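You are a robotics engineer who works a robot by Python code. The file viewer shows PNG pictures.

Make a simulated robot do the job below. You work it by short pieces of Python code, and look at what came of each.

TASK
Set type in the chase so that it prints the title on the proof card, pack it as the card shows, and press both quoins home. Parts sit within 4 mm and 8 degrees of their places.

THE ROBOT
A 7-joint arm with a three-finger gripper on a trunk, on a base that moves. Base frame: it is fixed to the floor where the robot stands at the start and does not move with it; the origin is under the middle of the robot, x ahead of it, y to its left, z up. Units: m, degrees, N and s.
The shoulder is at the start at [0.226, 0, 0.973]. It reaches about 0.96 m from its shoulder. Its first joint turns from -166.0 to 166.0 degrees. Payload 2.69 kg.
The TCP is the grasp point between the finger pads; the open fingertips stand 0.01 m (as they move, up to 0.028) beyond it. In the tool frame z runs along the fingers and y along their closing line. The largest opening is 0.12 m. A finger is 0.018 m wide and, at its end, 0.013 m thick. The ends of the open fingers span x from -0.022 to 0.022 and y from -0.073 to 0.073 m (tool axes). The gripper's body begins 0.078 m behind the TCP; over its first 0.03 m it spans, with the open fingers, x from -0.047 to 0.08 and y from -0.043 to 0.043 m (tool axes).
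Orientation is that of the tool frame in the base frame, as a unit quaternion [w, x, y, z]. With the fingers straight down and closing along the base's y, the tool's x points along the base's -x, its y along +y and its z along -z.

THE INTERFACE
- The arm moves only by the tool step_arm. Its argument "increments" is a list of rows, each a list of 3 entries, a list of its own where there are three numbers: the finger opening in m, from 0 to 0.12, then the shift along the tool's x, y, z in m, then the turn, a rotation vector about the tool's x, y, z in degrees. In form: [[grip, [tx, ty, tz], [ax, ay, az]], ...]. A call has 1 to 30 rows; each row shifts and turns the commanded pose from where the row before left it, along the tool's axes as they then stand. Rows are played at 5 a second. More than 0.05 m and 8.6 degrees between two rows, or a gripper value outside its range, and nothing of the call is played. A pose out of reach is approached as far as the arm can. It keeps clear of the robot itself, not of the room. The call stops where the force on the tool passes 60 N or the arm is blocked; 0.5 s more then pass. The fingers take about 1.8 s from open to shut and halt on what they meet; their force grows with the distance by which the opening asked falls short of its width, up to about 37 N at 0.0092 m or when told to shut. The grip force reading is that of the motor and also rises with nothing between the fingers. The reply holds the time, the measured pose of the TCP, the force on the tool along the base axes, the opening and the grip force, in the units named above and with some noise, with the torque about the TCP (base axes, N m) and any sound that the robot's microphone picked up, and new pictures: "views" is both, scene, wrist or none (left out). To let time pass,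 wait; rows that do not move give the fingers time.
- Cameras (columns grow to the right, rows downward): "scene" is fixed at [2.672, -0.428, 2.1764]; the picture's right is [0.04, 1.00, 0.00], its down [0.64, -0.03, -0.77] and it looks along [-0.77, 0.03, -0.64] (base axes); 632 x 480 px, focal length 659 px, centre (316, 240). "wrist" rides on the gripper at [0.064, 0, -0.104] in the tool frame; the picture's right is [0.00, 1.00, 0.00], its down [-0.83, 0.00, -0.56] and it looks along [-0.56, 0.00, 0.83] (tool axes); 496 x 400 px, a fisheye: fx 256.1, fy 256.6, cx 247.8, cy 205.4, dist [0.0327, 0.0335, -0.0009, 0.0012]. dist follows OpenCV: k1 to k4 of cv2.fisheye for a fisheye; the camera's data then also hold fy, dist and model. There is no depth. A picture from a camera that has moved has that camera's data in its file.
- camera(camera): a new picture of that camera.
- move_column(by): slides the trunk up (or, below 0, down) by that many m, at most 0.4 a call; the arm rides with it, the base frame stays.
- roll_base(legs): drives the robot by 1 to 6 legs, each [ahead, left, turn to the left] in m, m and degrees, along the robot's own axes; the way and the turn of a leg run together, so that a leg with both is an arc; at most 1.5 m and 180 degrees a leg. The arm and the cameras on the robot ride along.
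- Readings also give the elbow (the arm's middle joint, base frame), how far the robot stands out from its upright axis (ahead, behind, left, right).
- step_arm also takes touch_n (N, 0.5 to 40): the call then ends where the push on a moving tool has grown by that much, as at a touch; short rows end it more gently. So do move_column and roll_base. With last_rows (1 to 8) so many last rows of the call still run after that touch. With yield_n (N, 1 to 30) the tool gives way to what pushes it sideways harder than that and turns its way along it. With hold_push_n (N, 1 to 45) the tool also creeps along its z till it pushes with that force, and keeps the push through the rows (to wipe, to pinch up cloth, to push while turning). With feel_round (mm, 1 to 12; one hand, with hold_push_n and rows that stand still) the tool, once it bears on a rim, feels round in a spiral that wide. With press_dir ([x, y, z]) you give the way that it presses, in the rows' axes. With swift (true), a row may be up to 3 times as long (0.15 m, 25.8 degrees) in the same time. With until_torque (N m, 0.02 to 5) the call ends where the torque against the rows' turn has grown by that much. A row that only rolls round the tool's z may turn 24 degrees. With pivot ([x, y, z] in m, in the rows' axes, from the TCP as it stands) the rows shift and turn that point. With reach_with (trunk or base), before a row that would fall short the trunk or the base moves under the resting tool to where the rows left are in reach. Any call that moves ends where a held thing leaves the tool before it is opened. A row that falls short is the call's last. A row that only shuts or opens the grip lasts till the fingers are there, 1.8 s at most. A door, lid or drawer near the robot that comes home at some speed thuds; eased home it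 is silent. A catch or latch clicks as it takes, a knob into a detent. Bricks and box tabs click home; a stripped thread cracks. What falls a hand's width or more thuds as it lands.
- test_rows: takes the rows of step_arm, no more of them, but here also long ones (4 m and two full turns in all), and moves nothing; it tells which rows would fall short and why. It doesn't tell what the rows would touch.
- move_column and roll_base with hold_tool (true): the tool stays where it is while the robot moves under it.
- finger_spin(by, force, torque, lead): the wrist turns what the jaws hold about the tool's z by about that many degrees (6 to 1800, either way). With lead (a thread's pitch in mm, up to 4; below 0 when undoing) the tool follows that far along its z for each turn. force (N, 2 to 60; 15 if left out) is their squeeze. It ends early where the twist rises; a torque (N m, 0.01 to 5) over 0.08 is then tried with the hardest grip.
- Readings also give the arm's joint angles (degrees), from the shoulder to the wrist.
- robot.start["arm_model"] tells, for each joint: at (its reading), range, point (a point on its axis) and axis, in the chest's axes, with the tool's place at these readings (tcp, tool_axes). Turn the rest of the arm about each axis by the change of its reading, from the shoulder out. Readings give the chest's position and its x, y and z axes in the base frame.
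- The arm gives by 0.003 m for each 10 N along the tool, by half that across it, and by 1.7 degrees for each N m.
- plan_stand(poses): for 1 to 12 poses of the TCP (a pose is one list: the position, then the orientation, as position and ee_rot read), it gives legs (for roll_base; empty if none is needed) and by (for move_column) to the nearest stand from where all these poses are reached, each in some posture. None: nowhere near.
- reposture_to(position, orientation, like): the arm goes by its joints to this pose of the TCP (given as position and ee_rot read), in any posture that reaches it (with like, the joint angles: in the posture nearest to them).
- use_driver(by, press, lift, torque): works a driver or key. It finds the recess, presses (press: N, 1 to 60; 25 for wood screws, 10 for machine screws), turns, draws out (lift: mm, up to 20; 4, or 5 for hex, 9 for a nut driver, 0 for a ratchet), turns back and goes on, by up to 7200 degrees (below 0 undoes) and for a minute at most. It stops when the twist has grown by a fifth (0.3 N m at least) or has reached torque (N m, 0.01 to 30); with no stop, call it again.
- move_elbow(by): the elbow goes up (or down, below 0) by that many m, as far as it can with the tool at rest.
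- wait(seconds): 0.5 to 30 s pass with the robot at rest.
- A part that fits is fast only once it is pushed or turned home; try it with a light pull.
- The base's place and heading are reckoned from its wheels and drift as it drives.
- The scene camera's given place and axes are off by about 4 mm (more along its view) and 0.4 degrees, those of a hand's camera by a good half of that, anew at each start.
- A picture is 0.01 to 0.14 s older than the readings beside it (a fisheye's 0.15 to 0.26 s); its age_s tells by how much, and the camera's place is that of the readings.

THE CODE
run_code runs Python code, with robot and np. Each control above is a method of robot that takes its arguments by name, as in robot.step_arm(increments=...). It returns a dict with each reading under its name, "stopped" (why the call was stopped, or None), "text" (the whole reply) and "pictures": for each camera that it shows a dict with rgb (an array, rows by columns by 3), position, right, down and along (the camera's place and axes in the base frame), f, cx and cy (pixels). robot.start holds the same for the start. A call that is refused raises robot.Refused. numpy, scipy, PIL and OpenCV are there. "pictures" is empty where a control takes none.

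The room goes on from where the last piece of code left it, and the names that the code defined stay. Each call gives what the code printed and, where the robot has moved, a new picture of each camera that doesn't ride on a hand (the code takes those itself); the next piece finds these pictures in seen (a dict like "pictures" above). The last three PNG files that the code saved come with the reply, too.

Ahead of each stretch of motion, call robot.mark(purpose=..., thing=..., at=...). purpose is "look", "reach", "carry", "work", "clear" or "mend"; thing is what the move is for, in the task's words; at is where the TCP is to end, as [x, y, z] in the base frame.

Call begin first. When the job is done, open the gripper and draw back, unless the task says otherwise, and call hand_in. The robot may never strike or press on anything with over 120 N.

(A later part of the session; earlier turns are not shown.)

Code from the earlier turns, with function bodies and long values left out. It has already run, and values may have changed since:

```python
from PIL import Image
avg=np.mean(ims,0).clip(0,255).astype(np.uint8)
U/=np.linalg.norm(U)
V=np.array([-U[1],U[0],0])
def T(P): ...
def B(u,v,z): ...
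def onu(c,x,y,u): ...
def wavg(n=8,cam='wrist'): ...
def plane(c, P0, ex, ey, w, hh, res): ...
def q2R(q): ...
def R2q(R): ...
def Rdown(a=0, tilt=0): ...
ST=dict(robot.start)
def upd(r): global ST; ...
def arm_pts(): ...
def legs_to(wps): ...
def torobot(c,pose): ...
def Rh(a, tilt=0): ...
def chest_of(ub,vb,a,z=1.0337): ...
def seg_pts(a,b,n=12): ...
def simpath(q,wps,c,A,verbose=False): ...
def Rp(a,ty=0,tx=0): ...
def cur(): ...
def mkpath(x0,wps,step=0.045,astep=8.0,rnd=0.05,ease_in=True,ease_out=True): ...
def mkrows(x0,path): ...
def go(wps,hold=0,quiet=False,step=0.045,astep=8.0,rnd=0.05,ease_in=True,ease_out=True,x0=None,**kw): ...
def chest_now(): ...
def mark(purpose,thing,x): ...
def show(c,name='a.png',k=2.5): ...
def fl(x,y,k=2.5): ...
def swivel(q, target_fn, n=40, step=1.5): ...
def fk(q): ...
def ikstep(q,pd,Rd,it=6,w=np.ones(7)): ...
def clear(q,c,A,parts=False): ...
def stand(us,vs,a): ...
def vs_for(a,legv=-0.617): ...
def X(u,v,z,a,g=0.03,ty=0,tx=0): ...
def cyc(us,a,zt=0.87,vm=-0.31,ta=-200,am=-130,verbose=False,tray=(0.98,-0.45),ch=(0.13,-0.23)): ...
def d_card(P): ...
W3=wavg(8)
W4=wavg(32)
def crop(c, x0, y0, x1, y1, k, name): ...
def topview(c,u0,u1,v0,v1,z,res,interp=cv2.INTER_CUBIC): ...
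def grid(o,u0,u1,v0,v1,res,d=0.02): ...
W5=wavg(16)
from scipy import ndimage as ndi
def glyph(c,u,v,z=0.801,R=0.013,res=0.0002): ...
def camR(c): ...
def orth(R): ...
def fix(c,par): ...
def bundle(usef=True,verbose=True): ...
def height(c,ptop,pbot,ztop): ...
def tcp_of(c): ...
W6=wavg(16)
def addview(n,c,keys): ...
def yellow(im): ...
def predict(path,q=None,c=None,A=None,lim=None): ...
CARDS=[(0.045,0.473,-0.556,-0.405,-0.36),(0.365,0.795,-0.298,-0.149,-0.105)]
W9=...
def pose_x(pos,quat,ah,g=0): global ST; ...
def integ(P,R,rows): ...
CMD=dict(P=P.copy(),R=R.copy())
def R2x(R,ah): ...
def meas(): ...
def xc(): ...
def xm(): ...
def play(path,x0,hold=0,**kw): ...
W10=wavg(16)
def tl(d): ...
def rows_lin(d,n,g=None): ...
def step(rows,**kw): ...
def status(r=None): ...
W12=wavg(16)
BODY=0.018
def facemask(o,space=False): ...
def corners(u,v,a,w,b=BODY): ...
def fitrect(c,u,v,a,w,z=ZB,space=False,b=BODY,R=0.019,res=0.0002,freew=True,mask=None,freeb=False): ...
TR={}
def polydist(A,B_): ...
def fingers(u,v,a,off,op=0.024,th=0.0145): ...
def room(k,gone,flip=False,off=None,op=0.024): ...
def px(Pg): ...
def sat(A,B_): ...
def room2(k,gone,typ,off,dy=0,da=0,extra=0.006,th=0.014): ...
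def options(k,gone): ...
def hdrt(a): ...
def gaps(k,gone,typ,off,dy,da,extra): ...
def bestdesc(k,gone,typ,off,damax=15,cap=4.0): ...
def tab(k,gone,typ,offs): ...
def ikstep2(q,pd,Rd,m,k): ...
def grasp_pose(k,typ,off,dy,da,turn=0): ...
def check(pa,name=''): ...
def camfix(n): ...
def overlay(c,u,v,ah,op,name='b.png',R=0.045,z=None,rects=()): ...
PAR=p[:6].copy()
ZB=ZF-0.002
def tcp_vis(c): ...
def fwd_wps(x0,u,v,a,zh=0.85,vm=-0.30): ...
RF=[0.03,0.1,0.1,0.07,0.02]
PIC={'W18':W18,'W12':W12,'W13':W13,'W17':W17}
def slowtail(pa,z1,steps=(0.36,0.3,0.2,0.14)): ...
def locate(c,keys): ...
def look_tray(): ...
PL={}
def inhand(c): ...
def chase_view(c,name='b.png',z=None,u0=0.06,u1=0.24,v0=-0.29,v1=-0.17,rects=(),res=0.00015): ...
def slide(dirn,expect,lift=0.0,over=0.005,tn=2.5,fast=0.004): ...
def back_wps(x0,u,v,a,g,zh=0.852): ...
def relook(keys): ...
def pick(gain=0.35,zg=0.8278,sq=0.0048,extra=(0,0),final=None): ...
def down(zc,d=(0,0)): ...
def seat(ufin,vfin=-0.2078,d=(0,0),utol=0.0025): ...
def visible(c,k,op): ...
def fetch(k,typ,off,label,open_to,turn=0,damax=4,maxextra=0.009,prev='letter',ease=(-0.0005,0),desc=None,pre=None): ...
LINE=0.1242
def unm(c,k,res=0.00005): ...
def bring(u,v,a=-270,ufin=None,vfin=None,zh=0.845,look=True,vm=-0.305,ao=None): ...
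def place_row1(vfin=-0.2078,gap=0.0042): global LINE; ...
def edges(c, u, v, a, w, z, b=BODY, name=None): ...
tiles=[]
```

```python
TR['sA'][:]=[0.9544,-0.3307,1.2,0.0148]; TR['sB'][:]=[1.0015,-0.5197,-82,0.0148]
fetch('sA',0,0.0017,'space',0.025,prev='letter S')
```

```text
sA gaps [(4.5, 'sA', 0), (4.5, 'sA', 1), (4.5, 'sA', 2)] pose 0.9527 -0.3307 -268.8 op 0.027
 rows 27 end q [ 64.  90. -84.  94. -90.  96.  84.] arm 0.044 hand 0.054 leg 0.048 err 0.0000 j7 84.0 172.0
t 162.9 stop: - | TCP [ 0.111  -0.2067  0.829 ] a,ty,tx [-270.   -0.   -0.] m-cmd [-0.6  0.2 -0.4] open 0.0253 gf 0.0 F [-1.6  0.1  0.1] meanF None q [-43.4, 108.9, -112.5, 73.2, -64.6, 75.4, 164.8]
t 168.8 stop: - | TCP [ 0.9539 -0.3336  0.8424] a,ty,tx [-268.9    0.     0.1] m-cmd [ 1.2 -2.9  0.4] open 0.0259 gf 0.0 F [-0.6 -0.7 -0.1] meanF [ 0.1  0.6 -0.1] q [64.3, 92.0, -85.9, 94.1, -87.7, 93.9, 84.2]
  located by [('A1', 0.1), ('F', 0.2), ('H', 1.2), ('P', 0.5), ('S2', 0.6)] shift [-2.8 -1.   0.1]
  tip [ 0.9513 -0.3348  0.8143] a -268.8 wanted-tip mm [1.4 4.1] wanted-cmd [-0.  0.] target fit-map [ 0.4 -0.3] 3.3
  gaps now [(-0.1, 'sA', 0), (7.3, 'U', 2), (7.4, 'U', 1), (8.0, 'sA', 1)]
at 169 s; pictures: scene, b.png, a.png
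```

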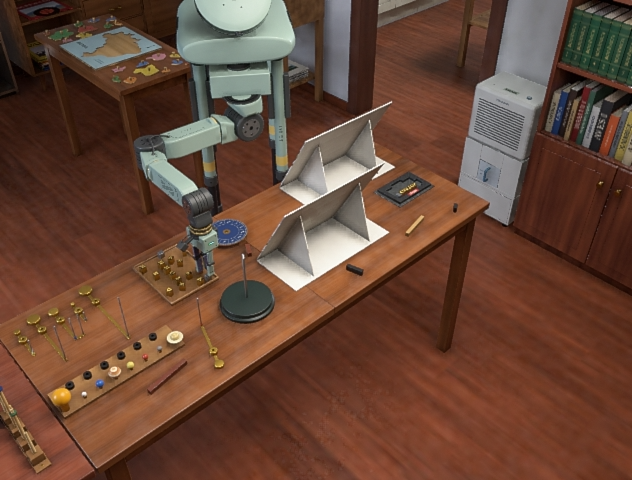

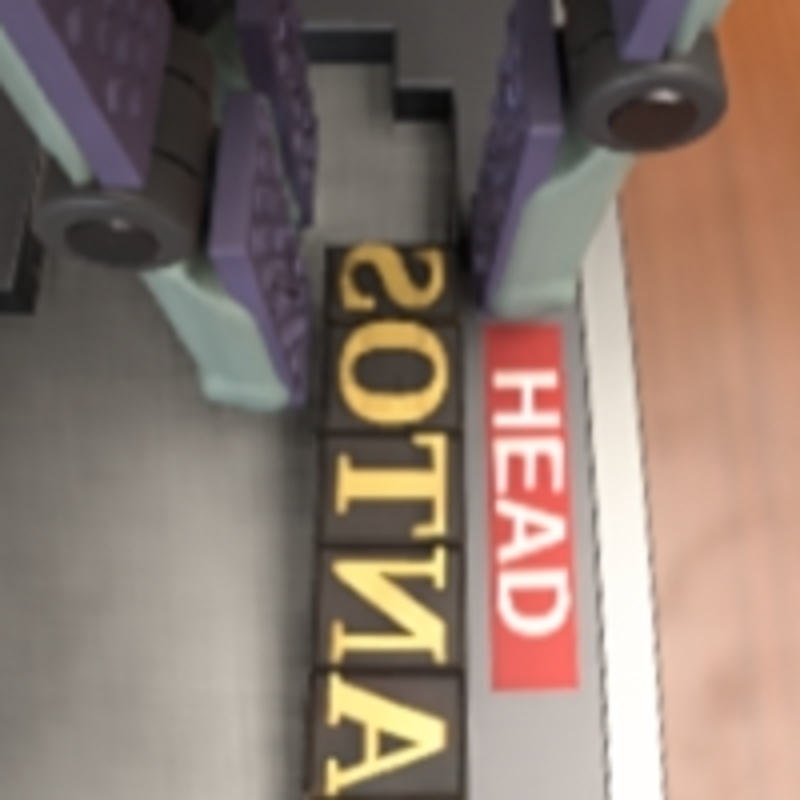

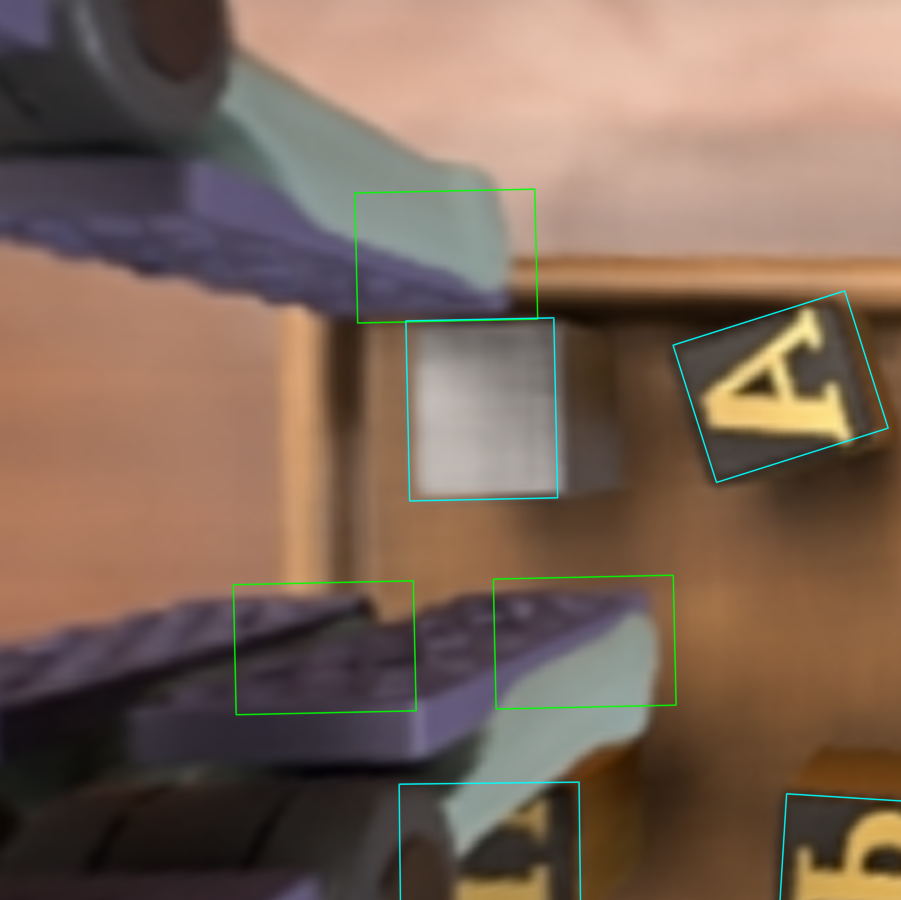

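```python
pick(gain=0.85,extra=(0.0005,0))
```

```text
t 170.6 stop: - | TCP [ 0.9545 -0.3297  0.8276] a,ty,tx [-268.9    0.1    0.1] m-cmd [ 0.1 -2.4 -0.2] open 0.0259 gf 0.0 F [1.1 0.4 0.1] meanF None q [63.6, 91.0, -87.1, 93.4, -88.7, 92.8, 84.1]
t 171.6 stop: - | TCP [ 0.9536 -0.3294  0.8283] a,ty,tx [-268.9    0.     0.1] m-cmd [-0.8 -2.1  0.5] open 0.0182 gf 16.7 F [ 0.1 -0.3  0.3] meanF [ 0.1 -0.1 -0.4] q [63.5, 91.0, -87.1, 93.2, -88.7, 92.8, 84.0]
  near face at x = 8.8 mm
at 172 s; pictures: scene, a.png, b.png
```

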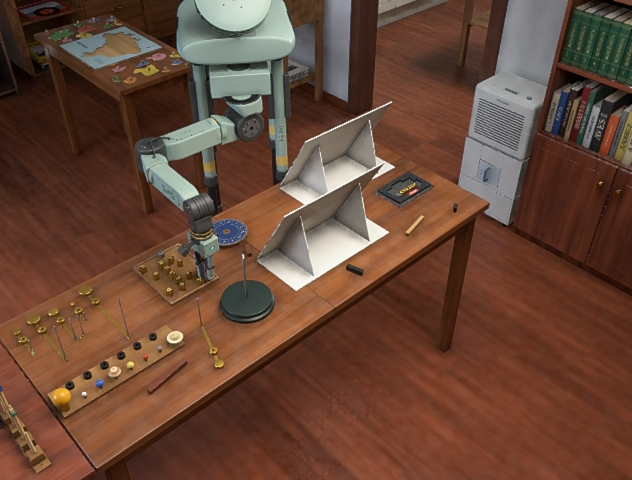

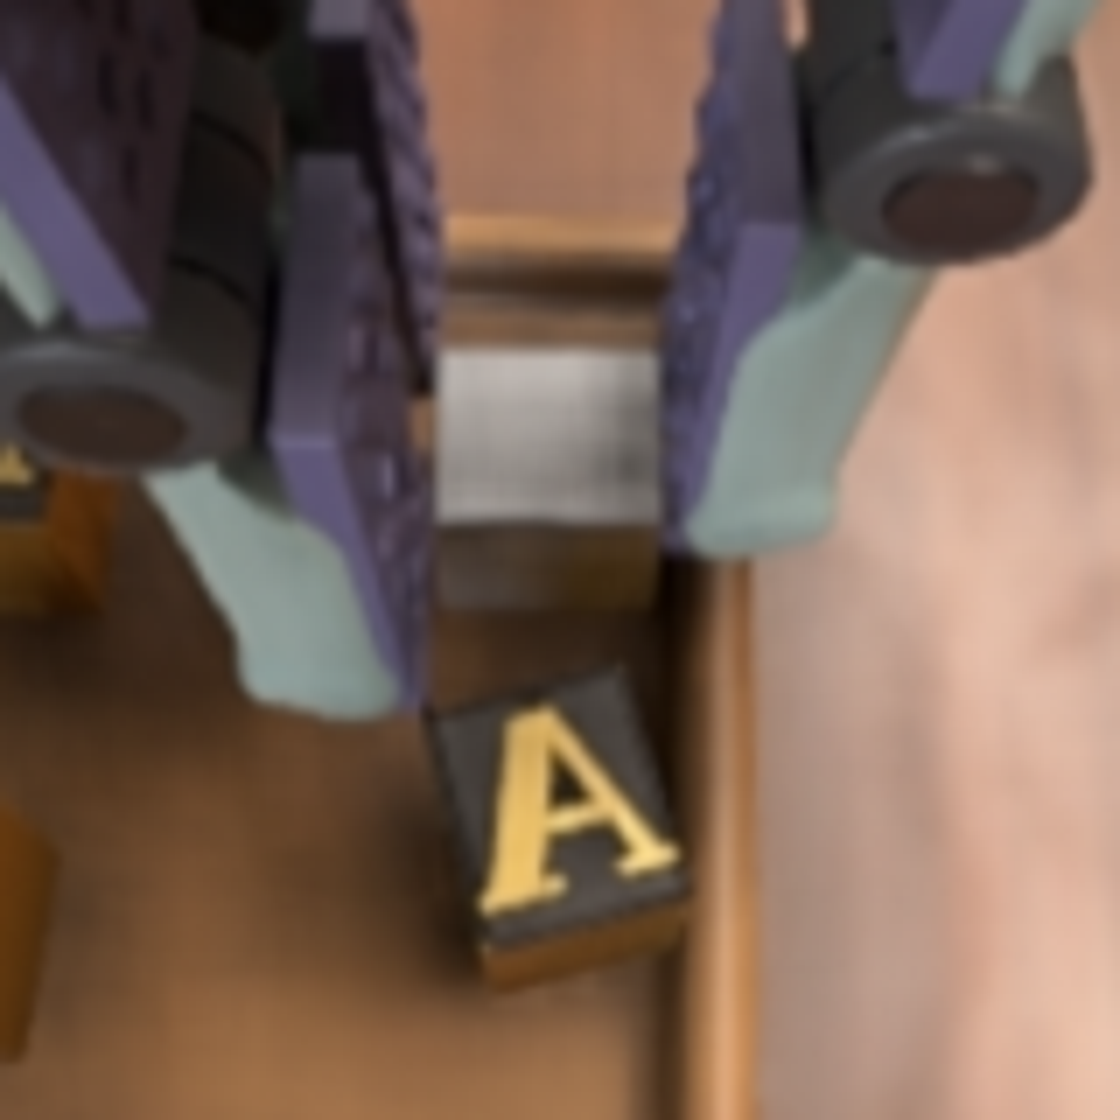

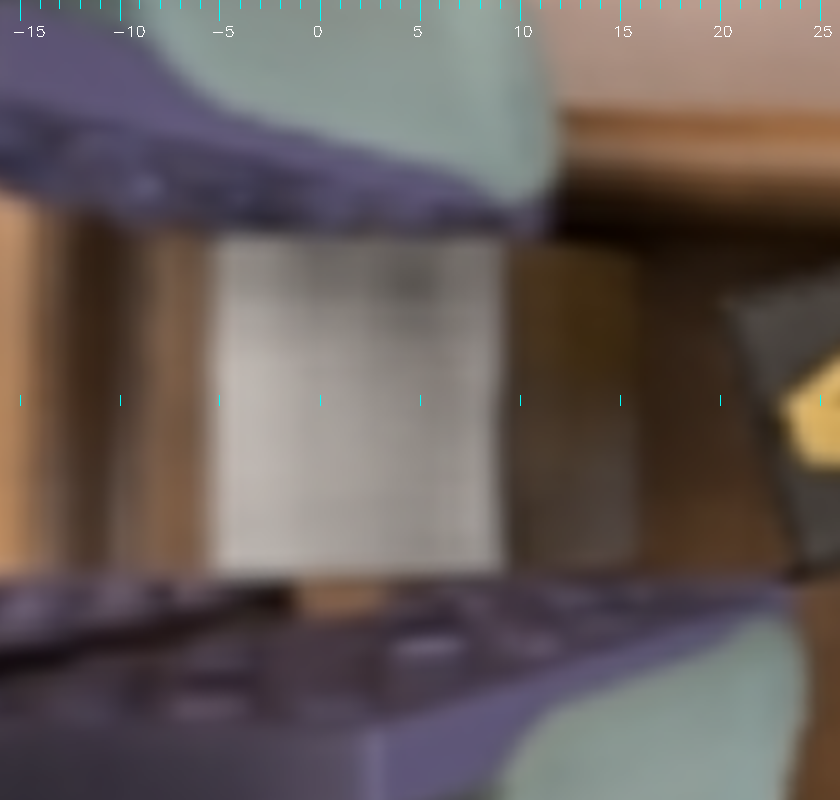

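```python
PL['xr']=0.0089; LINE=0.1137
place_row1()
show(PIC['seated_sA'],'b.png',2)
```

```text
rows 28 end q [ -45.  109. -113.   72.  -64.   75.  164.] arm 0.036 hand 0.051 leg 0.047 err 0.0000 j7 84.0 172.0
t 177.2 stop: - | TCP [ 0.0989 -0.2116  0.8453] a,ty,tx [-269.9   -0.1    0.1] m-cmd [-0.9  0.2  0.3] open 0.0182 gf 16.2 F [-0.6  0.2 -0.5] meanF None q [-44.9, 109.6, -111.4, 71.6, -64.2, 77.2, 165.1]
t 179.4 stop: stopped in row 8: the force on the tool changed by as much a | TCP [ 0.0995 -0.2121  0.8291] a,ty,tx [-269.9    0.     0.1] m-cmd [-0.3 -0.3  0. ] open 0.0182 gf 16.1 F [-0.4 -0.8 -0.3] meanF None q [-45.0, 108.4, -112.2, 72.0, -65.0, 75.8, 165.5]
t 181.1 stop: stopped in row 6: the force on the tool changed by as much a | TCP [ 0.1034 -0.2126  0.8286] a,ty,tx [-269.9    0.     0.2] m-cmd [ 0.  -0.8 -0.7] open 0.0182 gf 16.7 F [-1.4 -0.5 -0.4] meanF None q [-44.3, 108.7, -112.1, 73.0, -65.0, 75.5, 165.7]
   u off by -0.6 mm
t 183.0 stop: stopped in row 7: the force on the tool changed by as much a | TCP [ 0.1038 -0.2071  0.8295] a,ty,tx [-270.     0.     0.2] m-cmd [0.4 0.  0.2] open 0.0182 gf 16.3 F [-1.9 -1.4 -0.9] meanF None q [-44.6, 108.3, -112.2, 71.7, -65.0, 75.9, 164.8]
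   v off by 0.7 mm
LINE 0.0981009153390813
arm clear 0.035
at 183 s; pictures: scene, a.png, b.png
```

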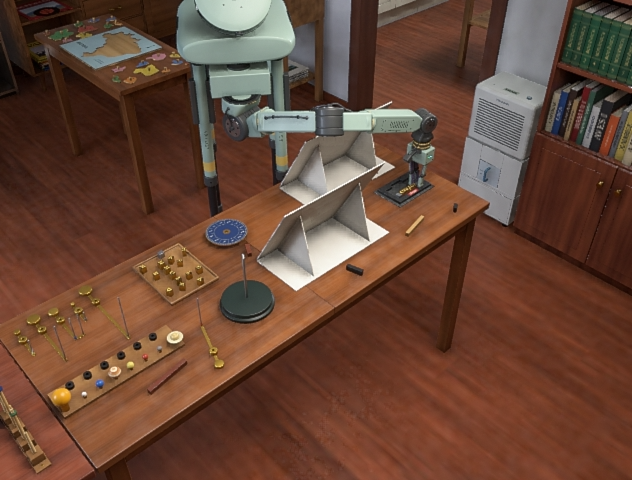

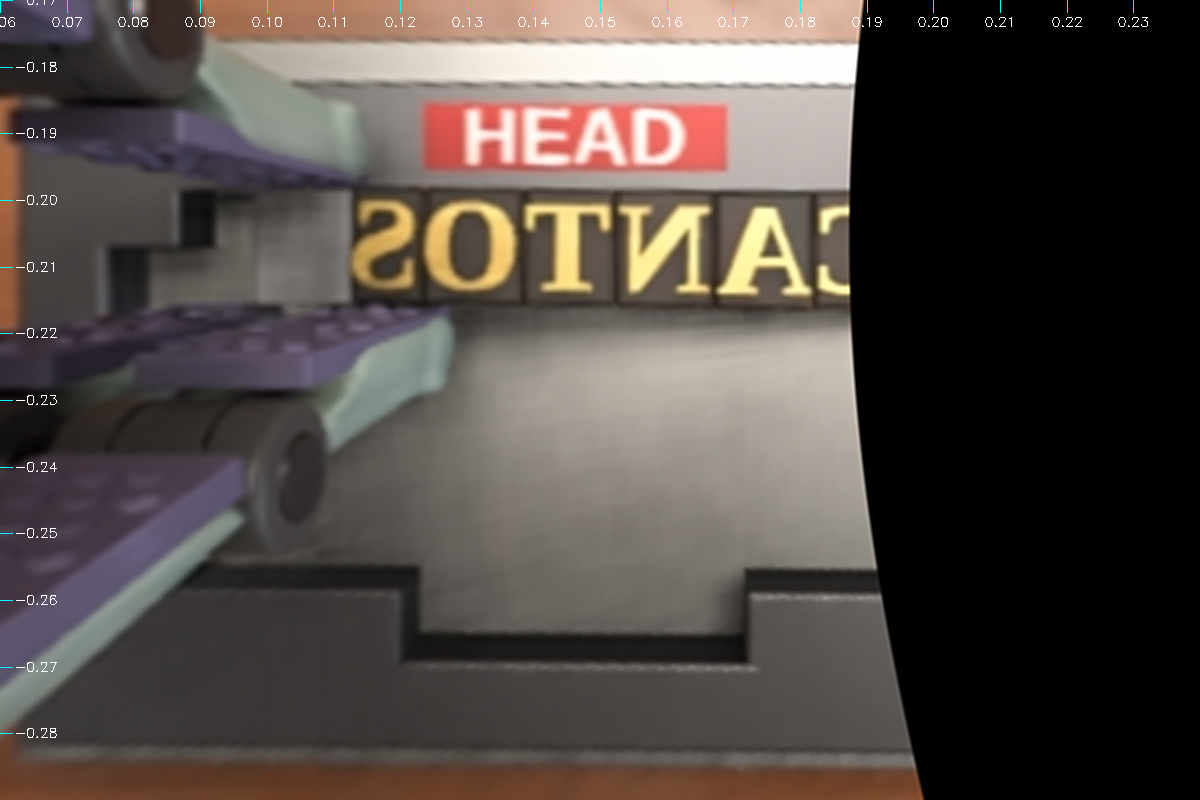

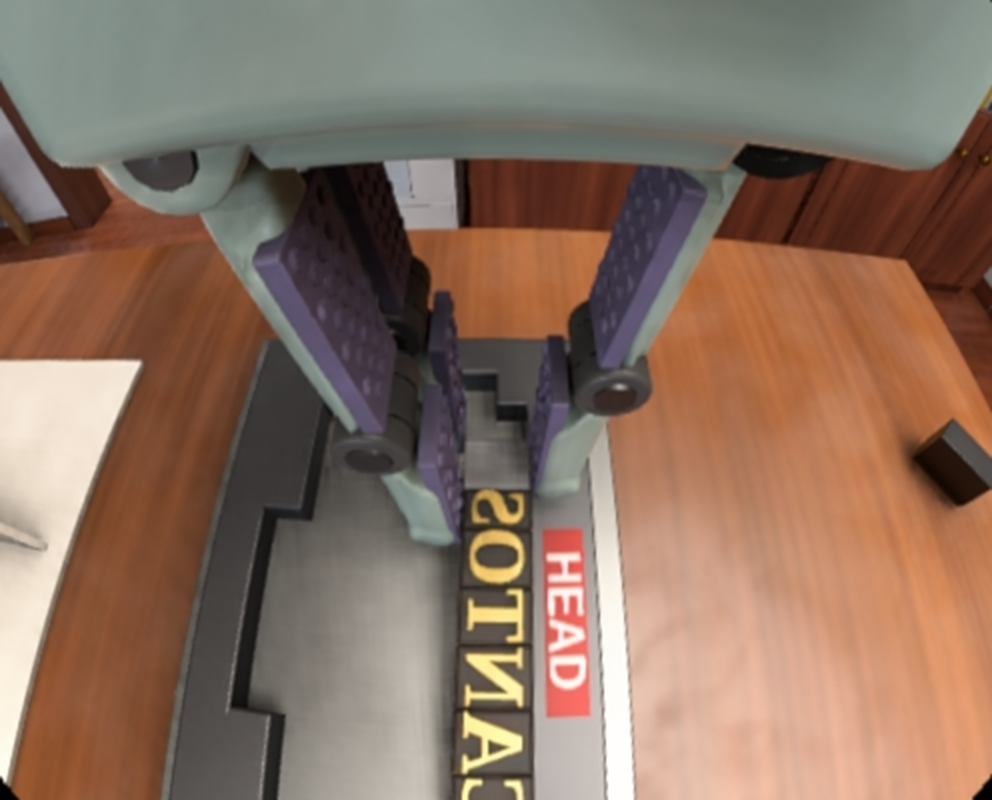

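```python
S3=wavg(16,'scene')
tiles=[]
for c in[W9,PIC['over_A3'],W12,W10]:
    o=topview(fix(c,PAR),0.20,0.38,-0.12,-0.01,0.795,0.0003); tiles.append(grid(o,0.20,0.38,-0.12,-0.01,0.0003,0.02)[:366,:600])
Image.fromarray(np.vstack([np.hstack(tiles[:2]),np.hstack(tiles[2:])])).save('a.png')
f_=crop(W9,400,290,490,400,9,'b.png')
o=topview(S3,0.0,0.45,-0.34,0.02,0.795,0.0004); Image.fromarray(grid(o,0.0,0.45,-0.34,0.02,0.0004,0.05)).save('c.png')
```

```text
at 183 s; pictures: a.png, b.png, c.png
```

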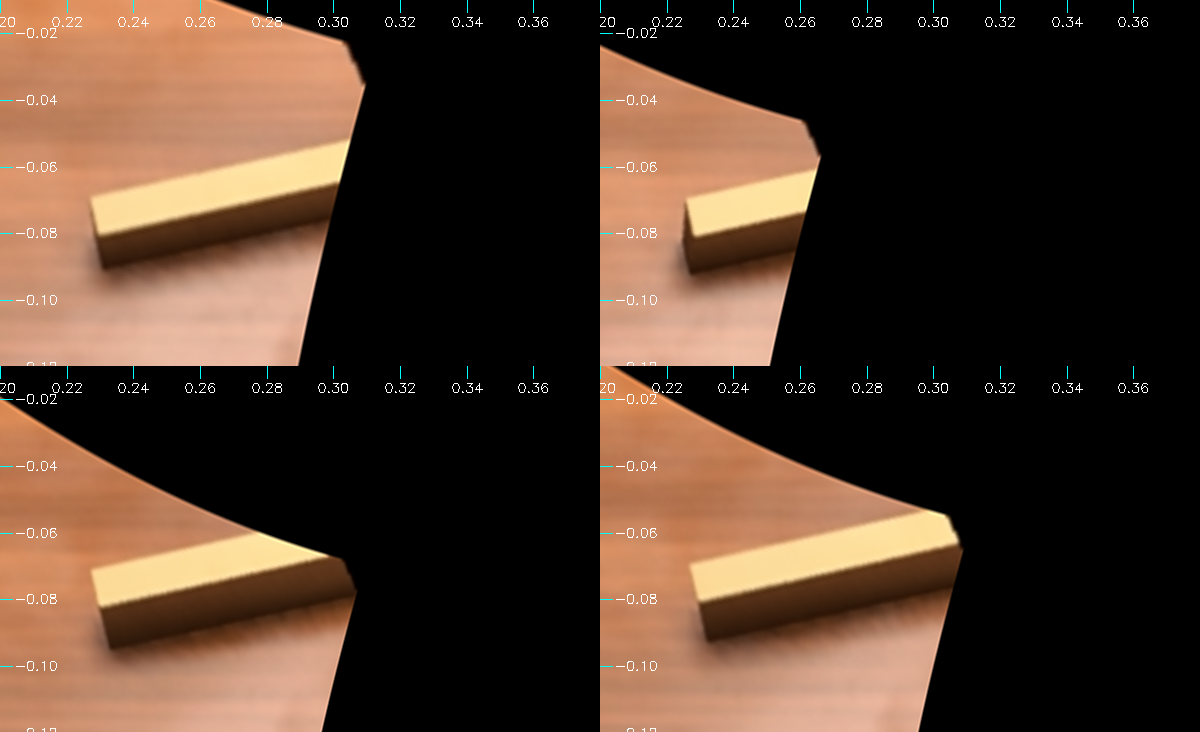

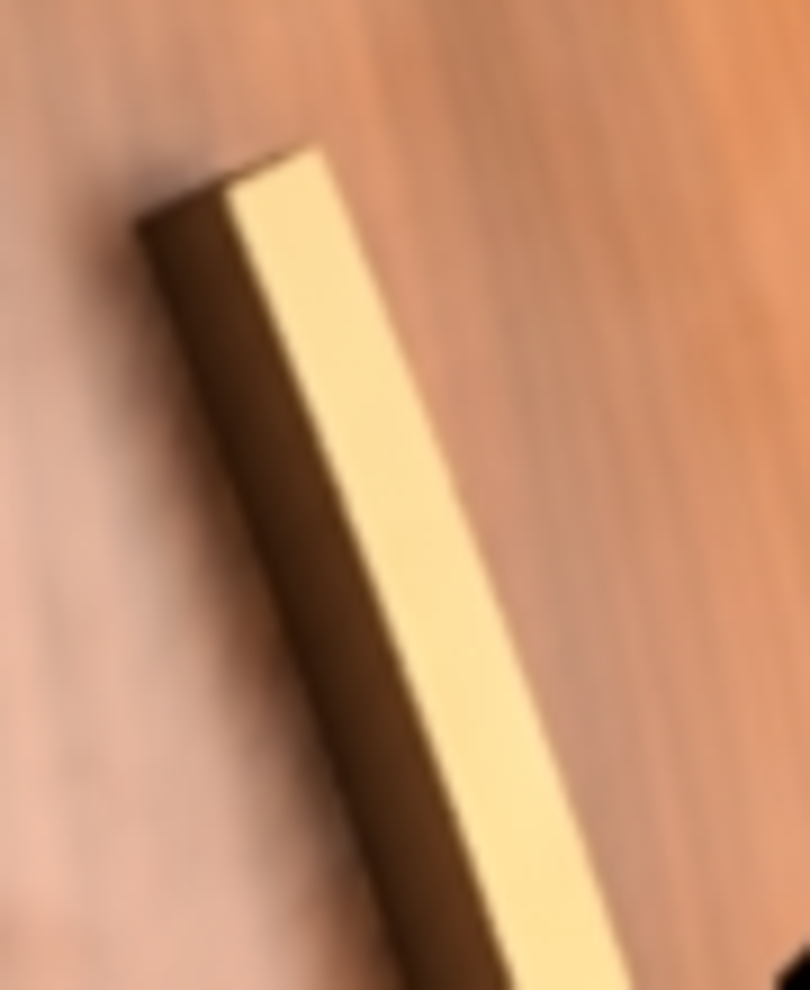

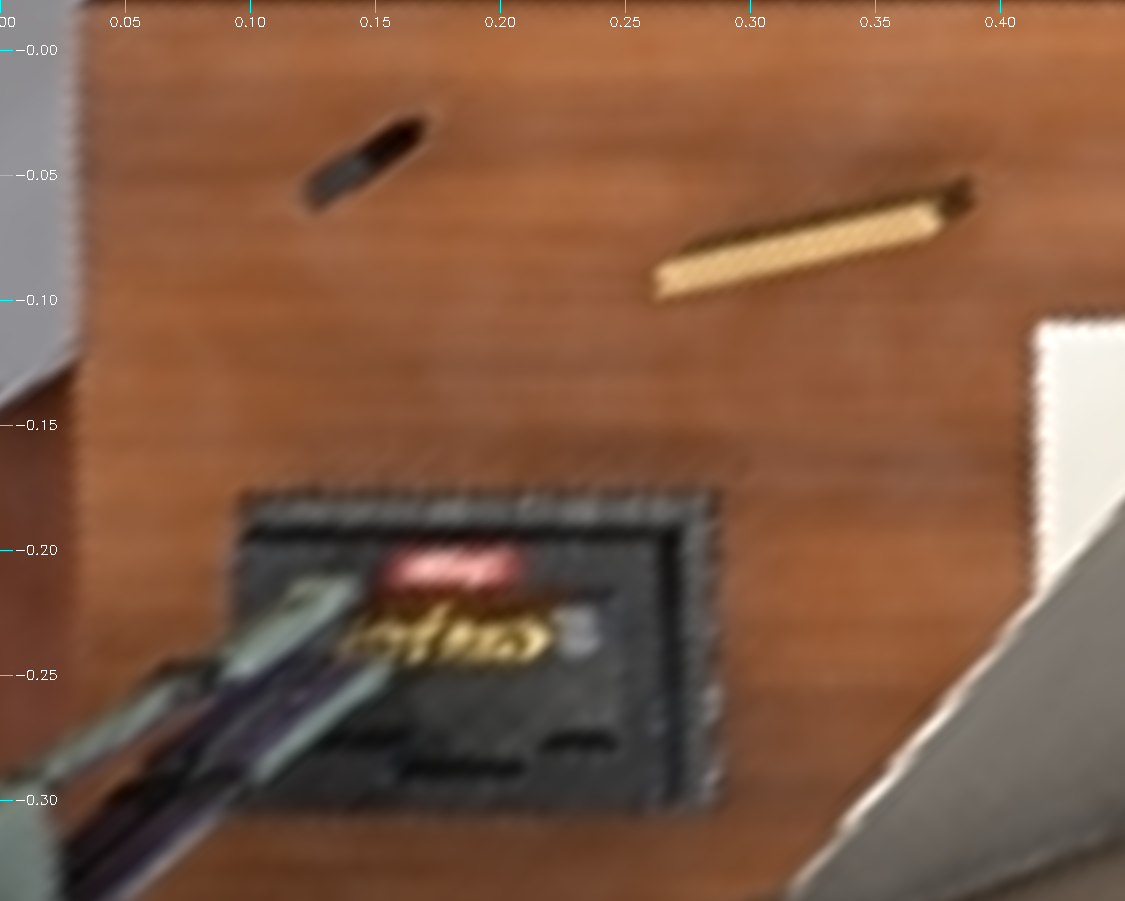

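```python
print('reglet height',height(fix(W9,PAR),f_(226,192),f_(135,222),0.795))
c_,A_=chest_now(); qn=np.array(ST['joint angles'])
for s_ in(0.026,0.04,0.056):
    pu,pv=0.2283+s_*np.cos(np.radians(13)),-0.075+s_*np.sin(np.radians(13))
    for a in(-257,):
        q,_=ikstep(qn,A_.T@(np.array([pu,pv,0.8135])-c_),A_.T@Rh(a),it=40)
        print('s',s_,round(pu,3),round(pv,3))
        for qq in swivel(q,None,90)[::9]:
            da,dh,dl,E=clear(qq,c_,A_,True)
            if E[2]>1.10: print('  ',qq.round(),E.round(2),'arm %.3f hand %.3f'%(da,dh))
```

```text
reglet height (np.float64(0.0148), np.float64(0.16))
s 0.026 0.254 -0.069
   [ -43.  117. -147.   60.  -32.   65.  117.] [ 0.46 -0.34  1.17] arm 0.033 hand 0.072
   [ -40.  115. -138.   60.  -41.   67.  121.] [ 0.47 -0.33  1.16] arm 0.025 hand 0.072
   [ -37.  112. -130.   60.  -49.   70.  124.] [ 0.49 -0.33  1.15] arm 0.017 hand 0.072
   [ -34.  108. -121.   60.  -58.   74.  127.] [ 0.5  -0.32  1.13] arm 0.009 hand 0.072
   [ -32.  104. -113.   60.  -66.   78.  129.] [ 0.51 -0.31  1.11] arm -0.000 hand 0.072
s 0.04 0.267 -0.066
   [ -42.  118. -147.   61.  -33.   65.  116.] [ 0.47 -0.34  1.18] arm 0.027 hand 0.068
   [ -38.  115. -138.   61.  -41.   67.  120.] [ 0.48 -0.33  1.17] arm 0.020 hand 0.068
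   [ -35.  112. -130.   61.  -49.   70.  123.] [ 0.5  -0.33  1.15] arm 0.013 hand 0.068
   [ -32.  108. -121.   61.  -58.   74.  126.] [ 0.51 -0.32  1.13] arm 0.005 hand 0.068
   [ -30.  104. -113.   61.  -66.   78.  128.] [ 0.52 -0.31  1.11] arm -0.004 hand 0.068
s 0.056 0.283 -0.062
   [ -40.  118. -147.   62.  -33.   64.  115.] [ 0.48 -0.34  1.18] arm 0.023 hand 0.059
   [ -36.  115. -138.   62.  -41.   67.  119.] [ 0.49 -0.33  1.17] arm 0.017 hand 0.059
   [ -33.  112. -130.   62.  -49.   70.  122.] [ 0.51 -0.33  1.15] arm 0.011 hand 0.059
   [ -30.  109. -121.   62.  -58.   73.  125.] [ 0.52 -0.32  1.13] arm 0.004 hand 0.059
   [ -28.  104. -113.   62.  -66.   77.  127.] [ 0.53 -0.31  1.11] arm -0.003 hand 0.059
at 183 s; pictures: none, as the robot has not moved
```

```python
def clear_detail(q,c,A):
    p,R,pts,ax=fk(q); W=pts@A.T+c; ax=ax@A.T; L=np.linspace(0,1,40)[:,None]
    ua=W[1]+ax[2]*0.36*L; fa=W[5]-ax[4]*0.36*L; out=[]
    for cd in list(CARDS):
        sv=CARDS[:]; CARDS[:]=[cd]; out+= [round(float(d_card(ua).min()),3),round(float(d_card(fa).min()),3)]; CARDS[:]=sv
    return out
for s_ in(0.024,0.04):
    pu,pv=0.2283+s_*np.cos(np.radians(13)),-0.075+s_*np.sin(np.radians(13))
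    for z in(0.818,0.86):
        q,_=ikstep(qn,A_.T@(np.array([pu,pv,z])-c_),A_.T@Rh(-257),it=40)
        for qq in swivel(q,None,90)[:40:9]: print(s_,z,qq.round(),'axis distances card1 ua,fa; card2 ua,fa',clear_detail(qq,c_,A_))
f_=crop(W3,165,285,220,355,14,'a.png')
Image.fromarray(S3['rgb'][95:185,280:450]).resize((1360,720),Image.BICUBIC).save('b.png')
Image.fromarray(avg[345:410,135:200]).resize((780,780),Image.BICUBIC).save('c.png')
```

```text
0.024 0.818 [ -43.  117. -147.   60.  -32.   65.  117.] axis distances card1 ua,fa; card2 ua,fa [0.121, 0.184, 0.26, 0.077]
0.024 0.818 [ -40.  115. -138.   60.  -41.   68.  121.] axis distances card1 ua,fa; card2 ua,fa [0.113, 0.177, 0.244, 0.069]
0.024 0.818 [ -37.  112. -130.   60.  -49.   71.  124.] axis distances card1 ua,fa; card2 ua,fa [0.105, 0.17, 0.226, 0.061]
0.024 0.818 [ -34.  108. -121.   60.  -58.   74.  127.] axis distances card1 ua,fa; card2 ua,fa [0.098, 0.163, 0.208, 0.052]
0.024 0.818 [ -32.  104. -113.   60.  -66.   78.  129.] axis distances card1 ua,fa; card2 ua,fa [0.09, 0.157, 0.19, 0.042]
0.024 0.86 [ -44.  121. -147.   59.  -30.   69.  116.] axis distances card1 ua,fa; card2 ua,fa [0.135, 0.198, 0.279, 0.106]
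0.024 0.86 [ -40.  118. -138.   59.  -38.   71.  120.] axis distances card1 ua,fa; card2 ua,fa [0.127, 0.191, 0.263, 0.1]
0.024 0.86 [ -37.  115. -129.   59.  -47.   74.  123.] axis distances card1 ua,fa; card2 ua,fa [0.119, 0.182, 0.245, 0.093]
0.024 0.86 [ -34.  112. -121.   59.  -55.   77.  126.] axis distances card1 ua,fa; card2 ua,fa [0.11, 0.174, 0.226, 0.085]
0.024 0.86 [ -32.  108. -112.   59.  -63.   81.  128.] axis distances card1 ua,fa; card2 ua,fa [0.101, 0.166, 0.206, 0.076]
0.04 0.818 [ -42.  118. -147.   61.  -32.   65.  116.] axis distances card1 ua,fa; card2 ua,fa [0.124, 0.187, 0.261, 0.07]
0.04 0.818 [ -38.  115. -138.   61.  -41.   67.  120.] axis distances card1 ua,fa; card2 ua,fa [0.117, 0.18, 0.246, 0.063]
0.04 0.818 [ -35.  112. -130.   61.  -49.   70.  123.] axis distances card1 ua,fa; card2 ua,fa [0.11, 0.174, 0.228, 0.056]
0.04 0.818 [ -32.  109. -121.   61.  -58.   74.  126.] axis distances card1 ua,fa; card2 ua,fa [0.103, 0.168, 0.21, 0.048]
0.04 0.818 [ -30.  105. -113.   61.  -66.   78.  128.] axis distances card1 ua,fa; card2 ua,fa [0.097, 0.162, 0.192, 0.04]
0.04 0.86 [ -42.  121. -147.   60.  -30.   69.  115.] axis distances card1 ua,fa; card2 ua,fa [0.137, 0.201, 0.281, 0.101]
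0.04 0.86 [ -38.  119. -138.   60.  -39.   71.  119.] axis distances card1 ua,fa; card2 ua,fa [0.131, 0.194, 0.265, 0.096]
0.04 0.86 [ -35.  116. -129.   60.  -47.   74.  122.] axis distances card1 ua,fa; card2 ua,fa [0.123, 0.186, 0.247, 0.09]
0.04 0.86 [ -32.  112. -120.   60.  -55.   77.  125.] axis distances card1 ua,fa; card2 ua,fa [0.115, 0.179, 0.228, 0.083]
0.04 0.86 [ -30.  108. -112.   60.  -63.   81.  127.] axis distances card1 ua,fa; card2 ua,fa [0.107, 0.171, 0.208, 0.075]
at 183 s; pictures: a.png, b.png, c.png
```

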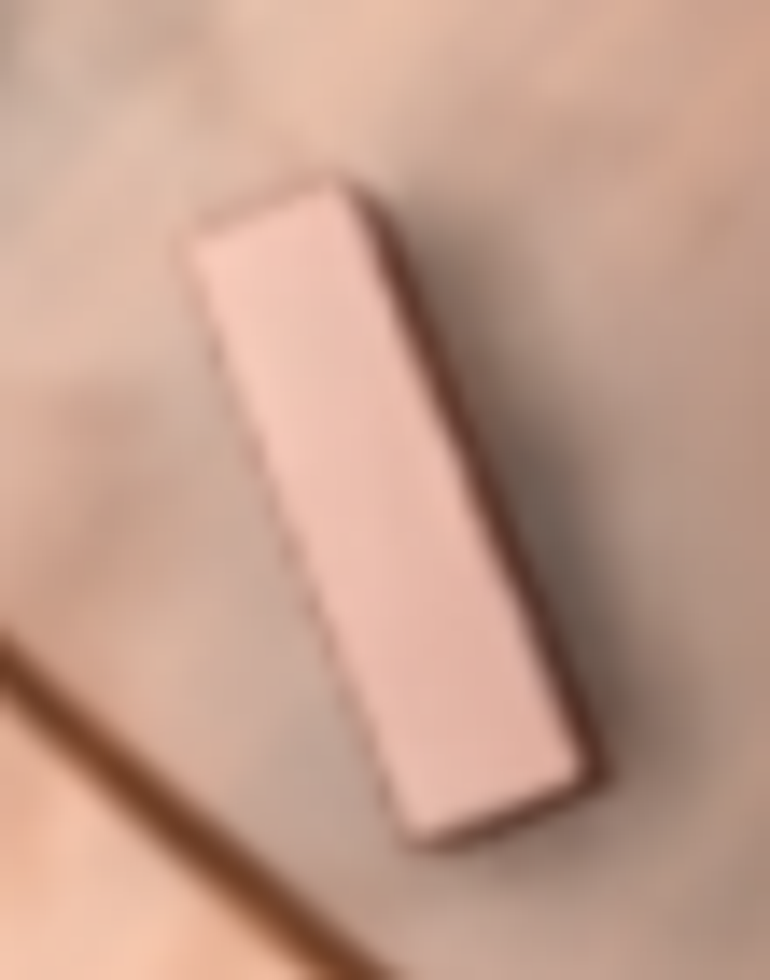

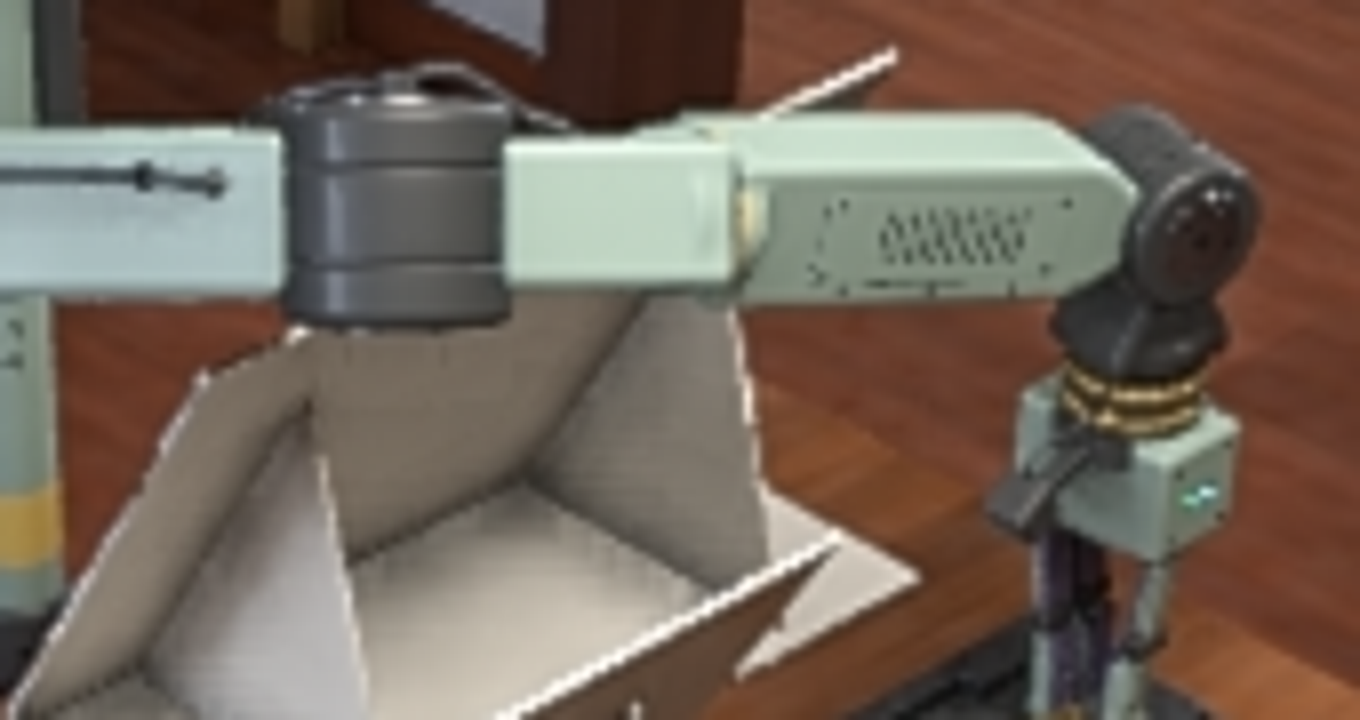

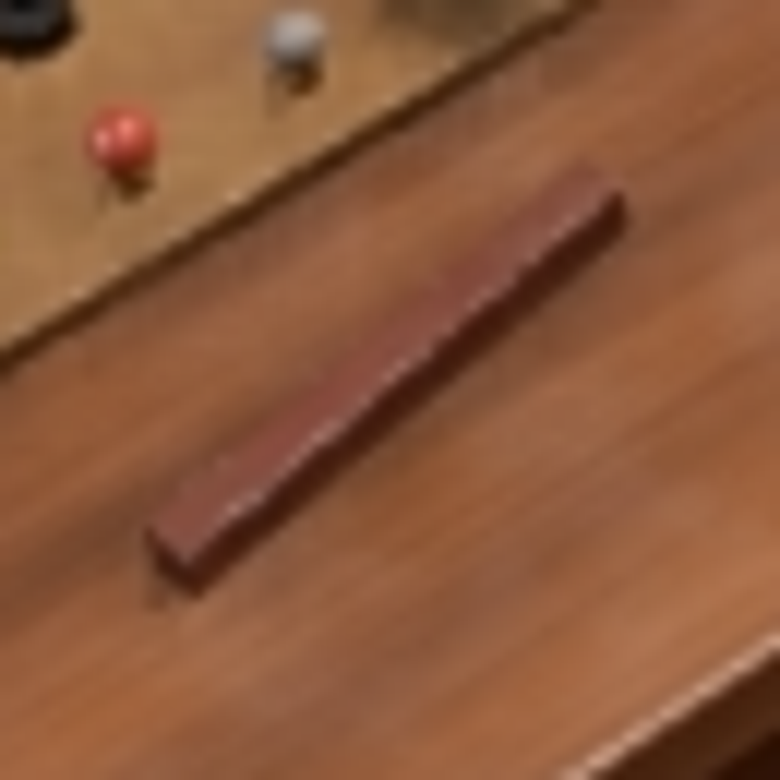

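```python
s_=0.026; pu,pv=0.2283+s_*np.cos(np.radians(13)),-0.075+s_*np.sin(np.radians(13))
mark('clear','space',X(0.103,-0.207,0.875,0)); r=step(rows_lin([-0.0005,0,0],1)+[[0.025,[0,0,0],[0,0,0]]]); status(r)
x0=xc(); pa=mkpath(x0,[X(x0[0],x0[1],0.875,-270,0.025),X(pu-0.03,pv-0.02,0.875,-259,0.025),X(pu,pv,0.865,-257,0.025)],rnd=[0.025,0.03],step=0.04)
if check(pa):
    mark('reach','reglet',X(pu,pv,0.818,0)); r=play(pa,x0,hold=1); status(r)
    r=upd(robot.move_elbow(by=0.06)); status(r); print(r['text'][-300:])
    c=wavg(12); PIC['over_reglet']=c; show(c,'a.png',2); chase_view(c,z=0.7975,u0=0.20,u1=0.36,v0=-0.12,v1=-0.01)
    print(clear_detail(np.array(ST['joint angles']),*chest_now()))
```

```text
t 183.6 stop: - | TCP [ 0.1042 -0.2068  0.8295] a,ty,tx [-270.     0.     0.2] m-cmd [1.3 0.3 0.2] open 0.0243 gf 0.0 F [ 0.1  0.7 -0.1] meanF None q [-44.6, 108.3, -112.2, 71.7, -65.0, 75.9, 164.8]
 rows 8 end q [ -31.  107. -110.   59.  -65.   83.  128.] arm 0.038 hand 0.084 leg 0.070 err 0.0001 j7 128.0 164.0
t 185.6 stop: - | TCP [ 0.253  -0.0714  0.8681] a,ty,tx [-257.2    0.    -0.2] m-cmd [-0.6 -2.2  3.1] open 0.0243 gf 0.0 F [-0.1 -0.6  0.6] meanF None q [-31.3, 107.3, -109.3, 59.4, -65.2, 83.1, 128.8]
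t 187.0 stop: - | TCP [ 0.2527 -0.0705  0.8686] a,ty,tx [-256.8   -0.    -0. ] m-cmd [-0.9 -1.3  3.6] open 0.0243 gf 0.0 F [ 0.4 -0.3 -0.5] meanF None q [-40.4, 119.4, -139.1, 59.5, -37.0, 71.5, 118.9]
, 71.5, 118.9]
elbow: [0.8335, -0.3152, 1.1929]
trunk travel left (down, up): [-0.614, 0.0]
robot x, y, heading: [0.3988, -0.5882, 6.0]
stands out: [0.633, 0.306, 0.614, 0.306]
chest position: [0.5234, -0.5764, 1.0369]
chest axes: [[0.995, 0.0997, -0.0001], [-0.0997, 0.995, 0.0], [0.0001, 0.0, 1.0]]
[0.131, 0.195, 0.27, 0.106]
at 187 s; pictures: scene, a.png, b.png
```

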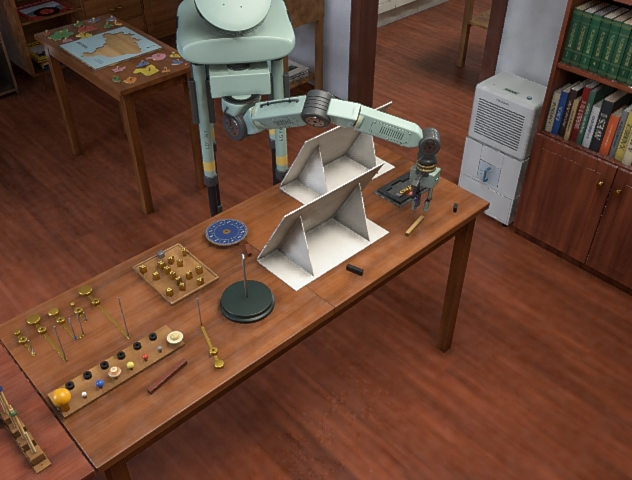

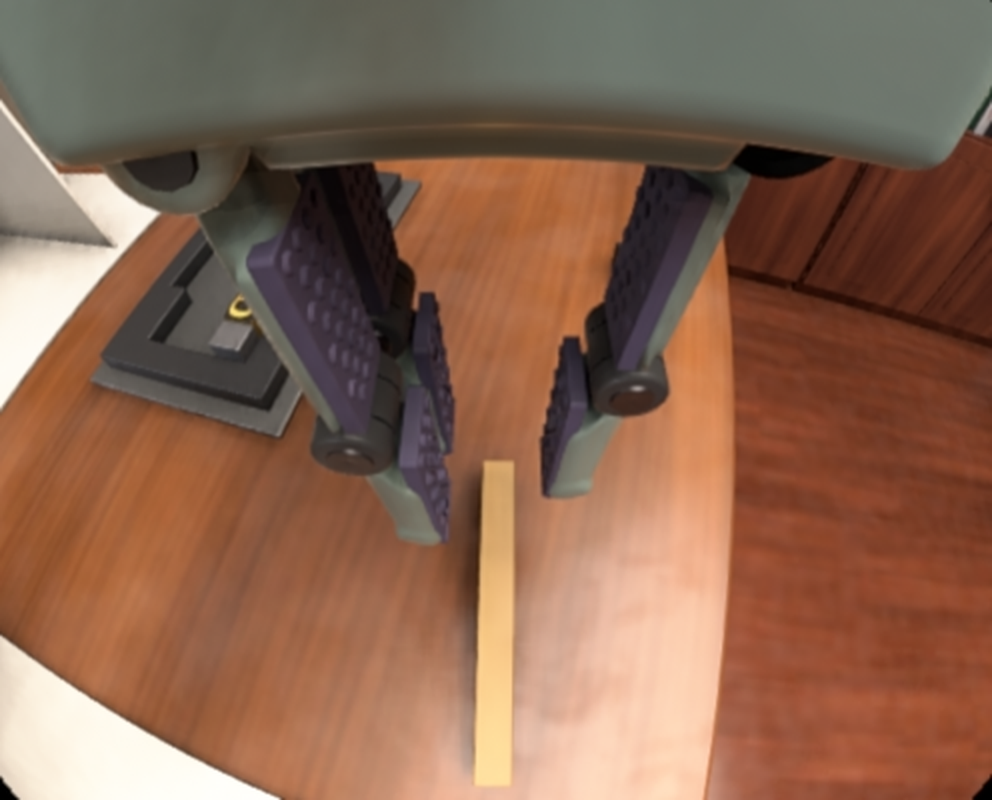

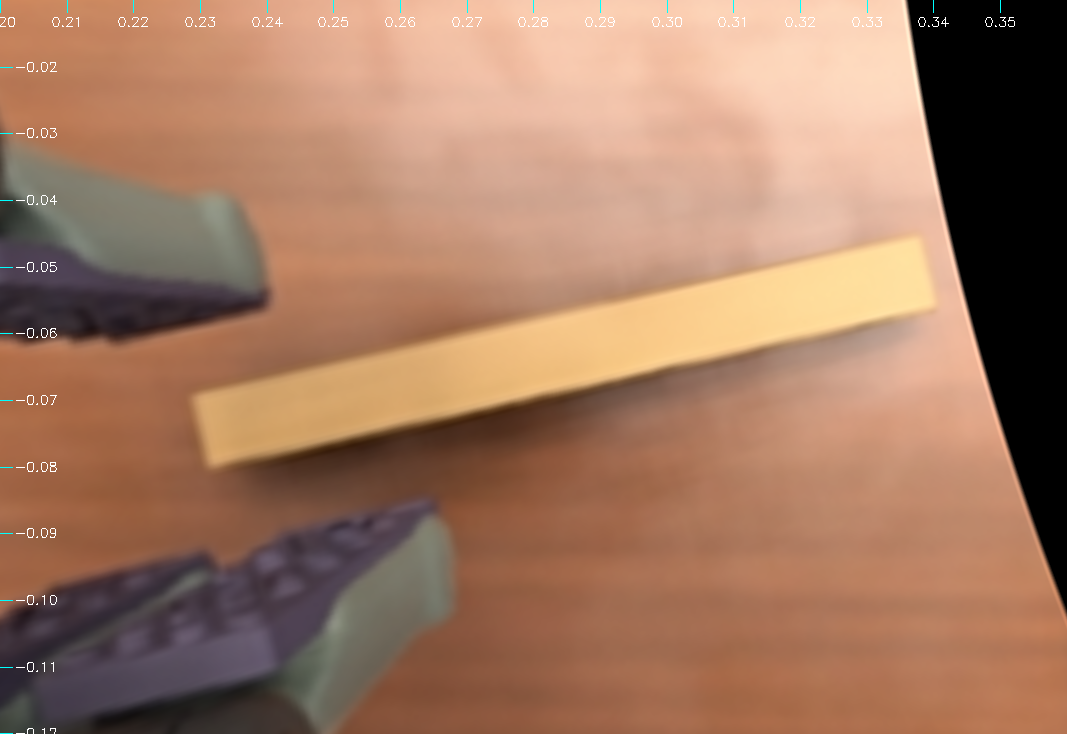

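```python
x0=xc(); o=predict(mkpath(x0,[X(pu,pv,0.817,-257.7)],step=0.005)); print(o[-1].round(3),clear_detail(o[-1,:7],*chest_now()))
r=go([X(0.2555,-0.069,0.833,-257.7,0.025)],x0=x0,step=0.015,ease_out=False,hold=0)
print(clear_detail(np.array(ST['joint angles']),*chest_now()))
r=step(rows_lin([0,0,-0.015],4),touch_n=2.5); status(r); print(clear_detail(np.array(ST['joint angles']),*chest_now()))
if r['stopped'] is None:
    r=step([[0.005,[0,0,0],[0,0,0]]]*2); status(r)
c=wavg(12); PIC['held_reglet']=c; show(c,'a.png',2)
```

```text
[ -36.38   111.502 -128.914   60.259  -49.978   70.991  124.915    0.491   -0.325    1.148    0.019    0.072    0.076    0.   ] [0.105, 0.169, 0.224, 0.059]
t 188.1 stop: - | TCP [ 0.2544 -0.0691  0.8349] a,ty,tx [-257.7   -0.1   -0.2] m-cmd [-1.1 -0.1  1.9] open 0.0243 gf 0.0 F [-0.5  0.5  0.3] meanF None q [-37.1, 114.1, -131.4, 60.1, -46.3, 71.4, 123.5]
[0.114, 0.178, 0.238, 0.074]
t 189.3 stop: - | TCP [ 0.255  -0.0693  0.8181] a,ty,tx [-257.7   -0.1   -0.2] m-cmd [-0.5 -0.3  0.1] open 0.0243 gf 0.0 F [-0.5 -0.4 -0.6] meanF None q [-34.7, 109.8, -124.6, 60.5, -54.2, 72.8, 126.3]
[0.103, 0.167, 0.216, 0.055]
t 190.2 stop: - | TCP [ 0.255  -0.0693  0.8182] a,ty,tx [-257.7   -0.1   -0.2] m-cmd [-0.5 -0.3  0.2] open 0.012 gf 21.9 F [ 0.5 -0.3  0.6] meanF [-0.   0.   0.1] q [-34.8, 109.9, -124.7, 60.4, -54.1, 72.8, 126.3]
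at 190 s; pictures: scene, a.png
```

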